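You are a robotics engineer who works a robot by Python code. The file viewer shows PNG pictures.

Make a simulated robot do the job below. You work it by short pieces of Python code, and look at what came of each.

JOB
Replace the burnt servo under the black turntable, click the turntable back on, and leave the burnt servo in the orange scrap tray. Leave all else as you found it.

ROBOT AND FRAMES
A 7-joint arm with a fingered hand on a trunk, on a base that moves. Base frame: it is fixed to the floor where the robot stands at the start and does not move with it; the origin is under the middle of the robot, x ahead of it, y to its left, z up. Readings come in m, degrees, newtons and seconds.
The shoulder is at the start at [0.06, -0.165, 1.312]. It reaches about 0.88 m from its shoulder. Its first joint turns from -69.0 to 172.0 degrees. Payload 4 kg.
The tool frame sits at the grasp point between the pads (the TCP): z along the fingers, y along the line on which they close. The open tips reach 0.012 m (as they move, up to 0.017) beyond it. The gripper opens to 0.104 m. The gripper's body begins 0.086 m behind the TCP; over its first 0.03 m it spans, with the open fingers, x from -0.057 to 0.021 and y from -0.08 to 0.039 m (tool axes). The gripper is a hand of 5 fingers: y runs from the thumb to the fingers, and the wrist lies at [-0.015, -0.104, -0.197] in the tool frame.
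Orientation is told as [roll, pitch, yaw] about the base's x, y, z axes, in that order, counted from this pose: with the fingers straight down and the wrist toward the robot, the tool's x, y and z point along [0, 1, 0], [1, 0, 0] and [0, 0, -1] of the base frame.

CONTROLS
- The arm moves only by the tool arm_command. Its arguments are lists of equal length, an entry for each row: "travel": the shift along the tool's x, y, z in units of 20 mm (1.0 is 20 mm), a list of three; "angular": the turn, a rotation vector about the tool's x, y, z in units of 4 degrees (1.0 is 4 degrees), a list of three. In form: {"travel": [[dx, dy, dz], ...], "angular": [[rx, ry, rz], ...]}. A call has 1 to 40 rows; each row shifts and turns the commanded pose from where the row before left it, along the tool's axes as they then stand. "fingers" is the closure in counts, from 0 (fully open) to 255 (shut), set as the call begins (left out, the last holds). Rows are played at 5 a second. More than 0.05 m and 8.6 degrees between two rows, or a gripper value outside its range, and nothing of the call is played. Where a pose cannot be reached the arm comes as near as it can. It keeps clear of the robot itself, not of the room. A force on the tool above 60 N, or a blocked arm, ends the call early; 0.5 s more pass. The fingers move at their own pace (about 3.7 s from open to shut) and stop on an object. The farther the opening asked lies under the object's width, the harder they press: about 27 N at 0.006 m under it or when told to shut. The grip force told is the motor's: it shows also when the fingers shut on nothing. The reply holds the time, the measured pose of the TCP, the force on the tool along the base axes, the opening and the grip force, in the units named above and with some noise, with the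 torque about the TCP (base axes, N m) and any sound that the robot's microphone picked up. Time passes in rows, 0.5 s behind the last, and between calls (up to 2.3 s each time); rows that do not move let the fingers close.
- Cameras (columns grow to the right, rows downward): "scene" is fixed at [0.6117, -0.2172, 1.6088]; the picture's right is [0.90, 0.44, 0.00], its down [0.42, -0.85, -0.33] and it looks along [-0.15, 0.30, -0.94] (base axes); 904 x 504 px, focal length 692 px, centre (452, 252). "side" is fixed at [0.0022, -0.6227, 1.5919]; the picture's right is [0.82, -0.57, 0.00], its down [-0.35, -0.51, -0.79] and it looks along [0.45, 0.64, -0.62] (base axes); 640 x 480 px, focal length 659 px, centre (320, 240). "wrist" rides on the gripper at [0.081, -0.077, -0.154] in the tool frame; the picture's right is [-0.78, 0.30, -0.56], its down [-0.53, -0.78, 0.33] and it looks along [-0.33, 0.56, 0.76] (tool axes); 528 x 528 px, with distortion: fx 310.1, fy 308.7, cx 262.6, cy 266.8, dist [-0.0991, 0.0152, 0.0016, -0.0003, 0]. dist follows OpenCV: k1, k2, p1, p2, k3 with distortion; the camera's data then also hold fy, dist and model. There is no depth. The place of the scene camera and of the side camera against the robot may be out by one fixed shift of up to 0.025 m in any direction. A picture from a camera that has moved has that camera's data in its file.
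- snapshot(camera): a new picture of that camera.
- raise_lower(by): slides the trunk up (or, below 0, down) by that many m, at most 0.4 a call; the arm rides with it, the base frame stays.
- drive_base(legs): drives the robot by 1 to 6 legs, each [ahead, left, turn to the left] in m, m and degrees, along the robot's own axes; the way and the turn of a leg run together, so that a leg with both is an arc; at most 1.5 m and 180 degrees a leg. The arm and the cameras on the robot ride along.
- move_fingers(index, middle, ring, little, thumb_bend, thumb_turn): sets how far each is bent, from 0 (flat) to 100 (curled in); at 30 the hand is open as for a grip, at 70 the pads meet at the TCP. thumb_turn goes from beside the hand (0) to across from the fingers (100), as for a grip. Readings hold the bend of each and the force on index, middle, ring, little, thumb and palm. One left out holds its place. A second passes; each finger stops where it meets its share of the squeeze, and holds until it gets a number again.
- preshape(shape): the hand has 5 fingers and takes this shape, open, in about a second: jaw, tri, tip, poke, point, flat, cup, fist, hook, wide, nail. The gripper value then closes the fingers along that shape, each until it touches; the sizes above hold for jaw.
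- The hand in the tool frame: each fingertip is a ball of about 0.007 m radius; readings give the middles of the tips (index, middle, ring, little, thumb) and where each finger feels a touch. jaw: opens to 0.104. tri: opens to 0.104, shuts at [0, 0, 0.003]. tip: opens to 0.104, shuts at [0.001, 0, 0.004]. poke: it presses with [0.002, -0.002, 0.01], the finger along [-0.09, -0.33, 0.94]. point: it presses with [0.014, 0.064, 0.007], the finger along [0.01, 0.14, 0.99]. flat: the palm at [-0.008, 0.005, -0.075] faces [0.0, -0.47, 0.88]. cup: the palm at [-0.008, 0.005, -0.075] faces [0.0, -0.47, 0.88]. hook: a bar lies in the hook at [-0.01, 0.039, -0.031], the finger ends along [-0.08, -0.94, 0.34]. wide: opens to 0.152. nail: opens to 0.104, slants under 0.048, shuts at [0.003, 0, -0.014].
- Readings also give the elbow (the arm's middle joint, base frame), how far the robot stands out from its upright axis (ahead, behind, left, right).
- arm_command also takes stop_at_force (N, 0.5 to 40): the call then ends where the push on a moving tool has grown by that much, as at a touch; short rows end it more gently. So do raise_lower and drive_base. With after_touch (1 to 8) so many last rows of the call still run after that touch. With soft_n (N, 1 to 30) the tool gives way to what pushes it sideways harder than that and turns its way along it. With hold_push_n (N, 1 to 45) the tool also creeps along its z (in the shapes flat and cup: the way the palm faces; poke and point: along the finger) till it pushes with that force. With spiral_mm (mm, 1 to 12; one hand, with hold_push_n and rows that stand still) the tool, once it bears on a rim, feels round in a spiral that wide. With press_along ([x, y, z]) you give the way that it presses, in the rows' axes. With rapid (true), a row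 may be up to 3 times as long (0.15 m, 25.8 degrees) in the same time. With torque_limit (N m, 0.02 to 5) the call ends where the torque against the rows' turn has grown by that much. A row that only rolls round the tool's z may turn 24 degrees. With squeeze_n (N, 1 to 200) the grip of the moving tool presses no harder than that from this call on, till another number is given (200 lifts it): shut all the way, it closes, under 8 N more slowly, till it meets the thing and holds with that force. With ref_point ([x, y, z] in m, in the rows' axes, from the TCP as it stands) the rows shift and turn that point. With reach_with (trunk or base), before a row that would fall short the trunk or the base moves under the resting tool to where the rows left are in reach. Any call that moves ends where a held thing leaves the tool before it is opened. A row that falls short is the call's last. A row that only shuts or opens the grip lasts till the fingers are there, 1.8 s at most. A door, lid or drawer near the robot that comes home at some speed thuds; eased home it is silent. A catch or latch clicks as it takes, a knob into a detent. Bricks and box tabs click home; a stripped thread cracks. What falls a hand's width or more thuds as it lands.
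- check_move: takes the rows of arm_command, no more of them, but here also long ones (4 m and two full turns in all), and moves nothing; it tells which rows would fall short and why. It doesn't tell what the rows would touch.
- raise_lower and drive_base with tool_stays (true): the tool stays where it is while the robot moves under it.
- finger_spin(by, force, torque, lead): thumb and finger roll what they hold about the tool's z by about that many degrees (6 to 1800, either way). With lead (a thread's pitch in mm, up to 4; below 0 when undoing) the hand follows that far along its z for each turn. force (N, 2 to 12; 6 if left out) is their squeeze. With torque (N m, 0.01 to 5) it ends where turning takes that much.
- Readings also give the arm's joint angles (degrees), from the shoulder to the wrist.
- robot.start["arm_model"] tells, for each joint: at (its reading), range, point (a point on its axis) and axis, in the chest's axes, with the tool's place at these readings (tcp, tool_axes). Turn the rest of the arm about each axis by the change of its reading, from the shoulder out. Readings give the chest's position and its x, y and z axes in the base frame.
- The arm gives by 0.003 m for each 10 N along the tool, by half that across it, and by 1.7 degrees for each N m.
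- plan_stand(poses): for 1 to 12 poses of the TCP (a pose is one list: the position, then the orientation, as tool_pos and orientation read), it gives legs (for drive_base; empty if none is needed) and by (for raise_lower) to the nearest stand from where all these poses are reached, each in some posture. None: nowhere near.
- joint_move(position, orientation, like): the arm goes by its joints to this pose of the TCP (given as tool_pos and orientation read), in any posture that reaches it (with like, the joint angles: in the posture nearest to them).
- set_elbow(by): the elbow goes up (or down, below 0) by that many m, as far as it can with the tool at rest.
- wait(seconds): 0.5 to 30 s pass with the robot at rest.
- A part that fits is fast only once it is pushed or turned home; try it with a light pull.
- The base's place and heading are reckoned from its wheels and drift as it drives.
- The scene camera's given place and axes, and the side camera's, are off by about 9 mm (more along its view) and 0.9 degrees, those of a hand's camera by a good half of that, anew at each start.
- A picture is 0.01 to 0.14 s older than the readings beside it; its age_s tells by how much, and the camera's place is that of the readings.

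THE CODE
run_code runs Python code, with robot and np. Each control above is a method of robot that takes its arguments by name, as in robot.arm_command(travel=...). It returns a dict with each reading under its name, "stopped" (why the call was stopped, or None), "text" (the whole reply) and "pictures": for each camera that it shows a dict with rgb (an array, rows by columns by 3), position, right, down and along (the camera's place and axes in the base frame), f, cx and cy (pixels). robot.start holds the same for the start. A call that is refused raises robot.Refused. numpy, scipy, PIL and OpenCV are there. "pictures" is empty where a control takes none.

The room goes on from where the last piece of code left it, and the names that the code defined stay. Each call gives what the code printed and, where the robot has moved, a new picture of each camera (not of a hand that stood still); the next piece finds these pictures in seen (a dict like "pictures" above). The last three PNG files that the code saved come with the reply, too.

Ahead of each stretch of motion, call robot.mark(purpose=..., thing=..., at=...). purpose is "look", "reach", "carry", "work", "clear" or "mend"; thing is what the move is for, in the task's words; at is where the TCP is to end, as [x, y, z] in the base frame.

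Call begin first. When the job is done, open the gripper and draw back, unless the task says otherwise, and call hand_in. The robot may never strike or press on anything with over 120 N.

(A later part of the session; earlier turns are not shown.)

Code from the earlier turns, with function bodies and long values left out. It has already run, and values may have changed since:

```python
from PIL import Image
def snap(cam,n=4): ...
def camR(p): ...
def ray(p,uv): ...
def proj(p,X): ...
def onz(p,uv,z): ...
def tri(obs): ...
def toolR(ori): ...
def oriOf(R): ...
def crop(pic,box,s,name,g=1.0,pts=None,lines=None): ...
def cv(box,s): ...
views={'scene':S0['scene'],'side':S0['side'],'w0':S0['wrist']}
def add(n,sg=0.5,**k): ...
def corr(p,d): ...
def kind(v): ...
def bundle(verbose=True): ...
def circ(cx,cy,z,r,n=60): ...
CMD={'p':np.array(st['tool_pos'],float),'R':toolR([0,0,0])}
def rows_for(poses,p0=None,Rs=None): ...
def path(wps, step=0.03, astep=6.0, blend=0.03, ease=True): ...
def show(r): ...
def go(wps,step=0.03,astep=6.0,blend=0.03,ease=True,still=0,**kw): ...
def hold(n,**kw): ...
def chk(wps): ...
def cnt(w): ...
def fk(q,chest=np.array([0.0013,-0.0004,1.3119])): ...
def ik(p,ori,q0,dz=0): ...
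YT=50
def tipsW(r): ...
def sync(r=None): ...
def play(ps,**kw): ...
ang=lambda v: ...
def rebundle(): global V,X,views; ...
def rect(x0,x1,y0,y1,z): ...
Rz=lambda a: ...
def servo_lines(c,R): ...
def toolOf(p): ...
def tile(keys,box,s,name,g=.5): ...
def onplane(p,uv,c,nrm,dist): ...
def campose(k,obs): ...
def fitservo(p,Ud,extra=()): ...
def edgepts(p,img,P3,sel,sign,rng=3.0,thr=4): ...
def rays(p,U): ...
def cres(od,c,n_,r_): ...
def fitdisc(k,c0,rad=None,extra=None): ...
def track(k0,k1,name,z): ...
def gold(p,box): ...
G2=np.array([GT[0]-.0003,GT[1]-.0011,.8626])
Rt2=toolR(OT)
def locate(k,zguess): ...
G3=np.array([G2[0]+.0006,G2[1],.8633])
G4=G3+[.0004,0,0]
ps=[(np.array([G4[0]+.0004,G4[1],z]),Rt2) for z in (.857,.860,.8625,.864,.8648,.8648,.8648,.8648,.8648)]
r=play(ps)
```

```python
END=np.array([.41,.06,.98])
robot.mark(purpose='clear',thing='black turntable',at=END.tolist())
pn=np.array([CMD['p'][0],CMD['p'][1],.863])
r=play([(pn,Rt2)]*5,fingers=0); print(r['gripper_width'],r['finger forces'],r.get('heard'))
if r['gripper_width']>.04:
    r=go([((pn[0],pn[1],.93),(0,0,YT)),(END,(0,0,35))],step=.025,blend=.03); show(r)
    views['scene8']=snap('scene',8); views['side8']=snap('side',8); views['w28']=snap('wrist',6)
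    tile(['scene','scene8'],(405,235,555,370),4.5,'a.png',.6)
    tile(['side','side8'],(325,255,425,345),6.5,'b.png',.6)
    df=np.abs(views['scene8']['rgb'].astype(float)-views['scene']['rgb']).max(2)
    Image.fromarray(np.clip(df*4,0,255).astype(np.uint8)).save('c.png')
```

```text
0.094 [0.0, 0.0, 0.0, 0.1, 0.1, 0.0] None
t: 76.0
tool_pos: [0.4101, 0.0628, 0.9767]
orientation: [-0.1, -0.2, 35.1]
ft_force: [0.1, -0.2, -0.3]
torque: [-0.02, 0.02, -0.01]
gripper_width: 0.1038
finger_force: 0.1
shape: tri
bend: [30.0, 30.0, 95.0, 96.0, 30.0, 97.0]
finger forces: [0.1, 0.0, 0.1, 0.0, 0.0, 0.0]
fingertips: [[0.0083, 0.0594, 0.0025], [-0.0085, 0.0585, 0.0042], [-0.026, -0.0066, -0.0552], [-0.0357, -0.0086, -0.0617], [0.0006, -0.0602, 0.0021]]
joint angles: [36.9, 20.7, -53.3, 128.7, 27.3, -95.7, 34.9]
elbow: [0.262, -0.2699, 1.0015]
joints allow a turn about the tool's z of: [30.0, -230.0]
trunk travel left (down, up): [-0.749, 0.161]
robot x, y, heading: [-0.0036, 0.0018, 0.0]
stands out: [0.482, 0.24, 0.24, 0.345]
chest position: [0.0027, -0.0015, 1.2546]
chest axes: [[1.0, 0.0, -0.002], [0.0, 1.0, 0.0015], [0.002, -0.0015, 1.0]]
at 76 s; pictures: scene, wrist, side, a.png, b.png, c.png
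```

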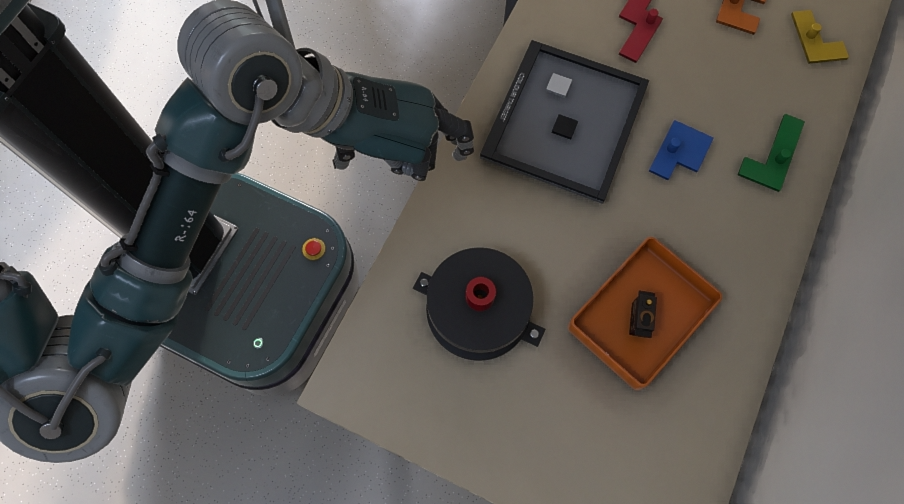

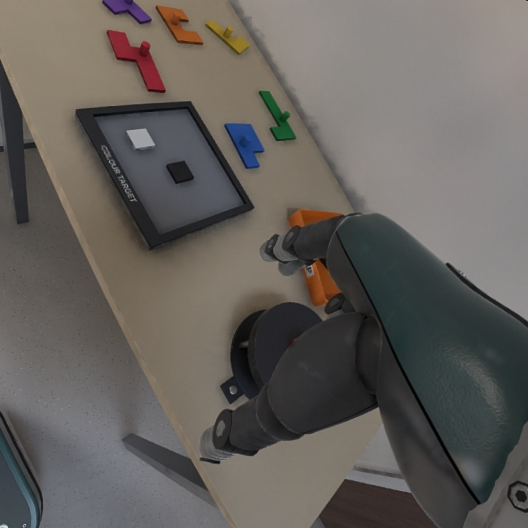

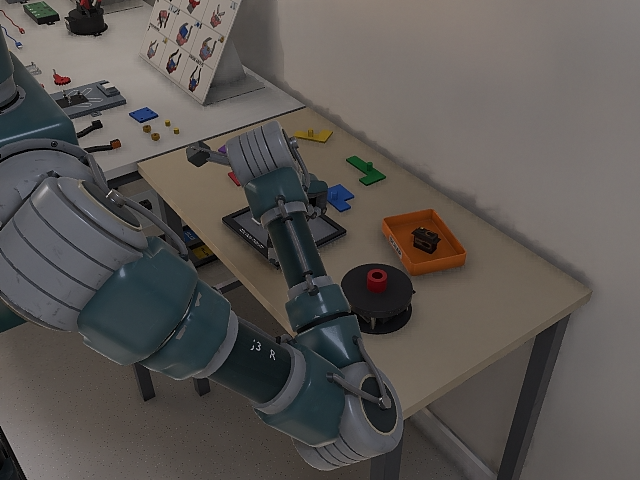

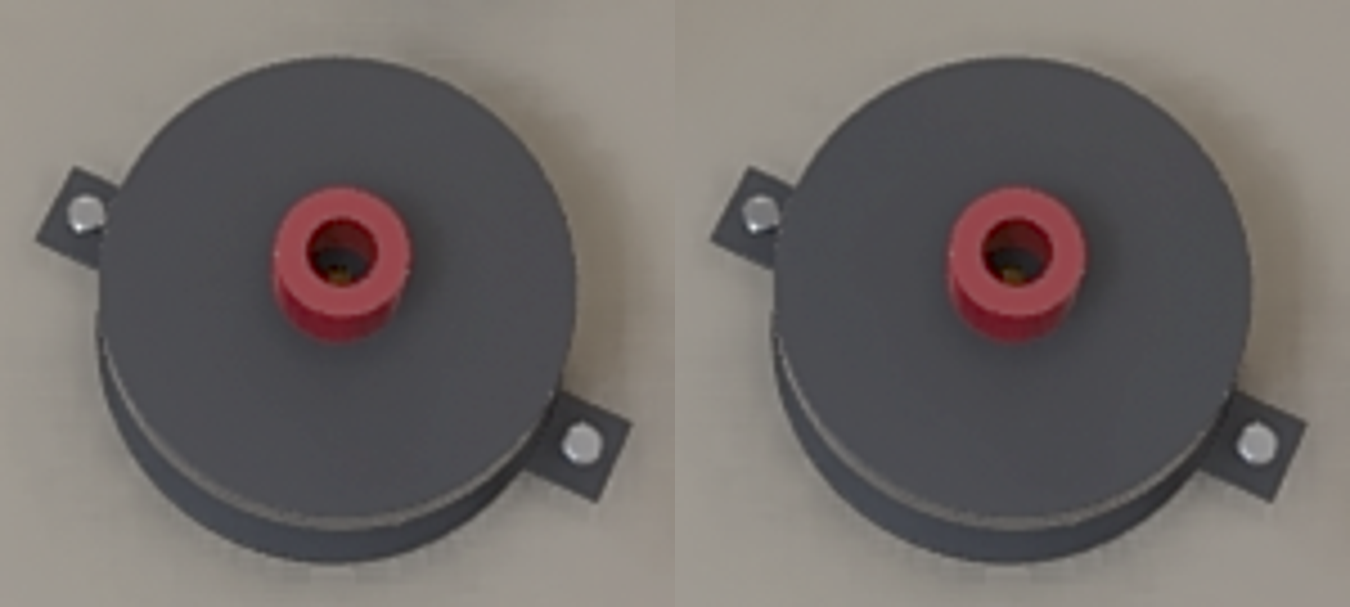

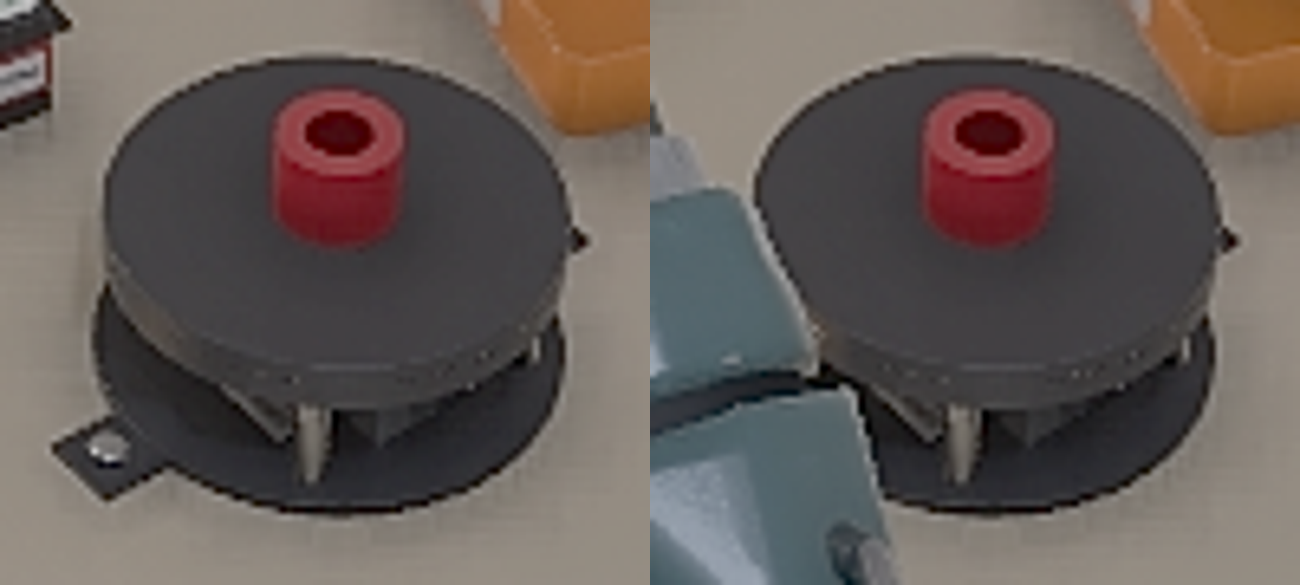

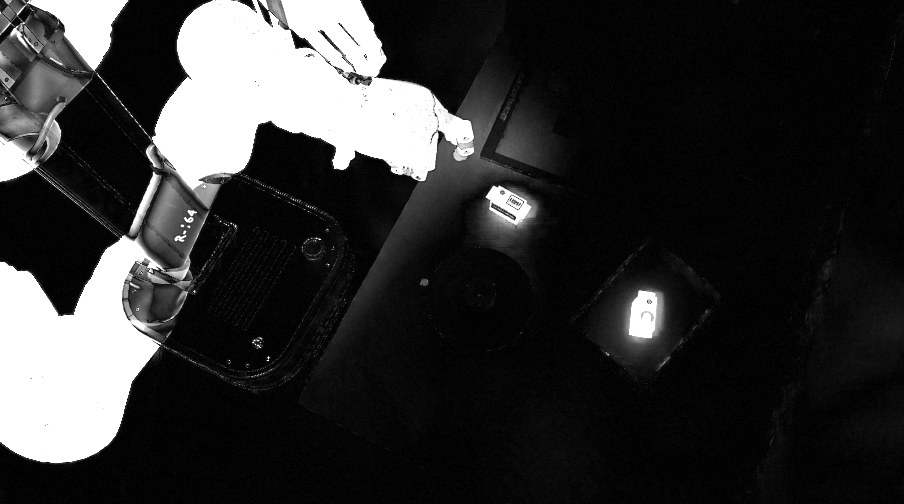

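Request:
hand_in()

```text
Handed in.
```

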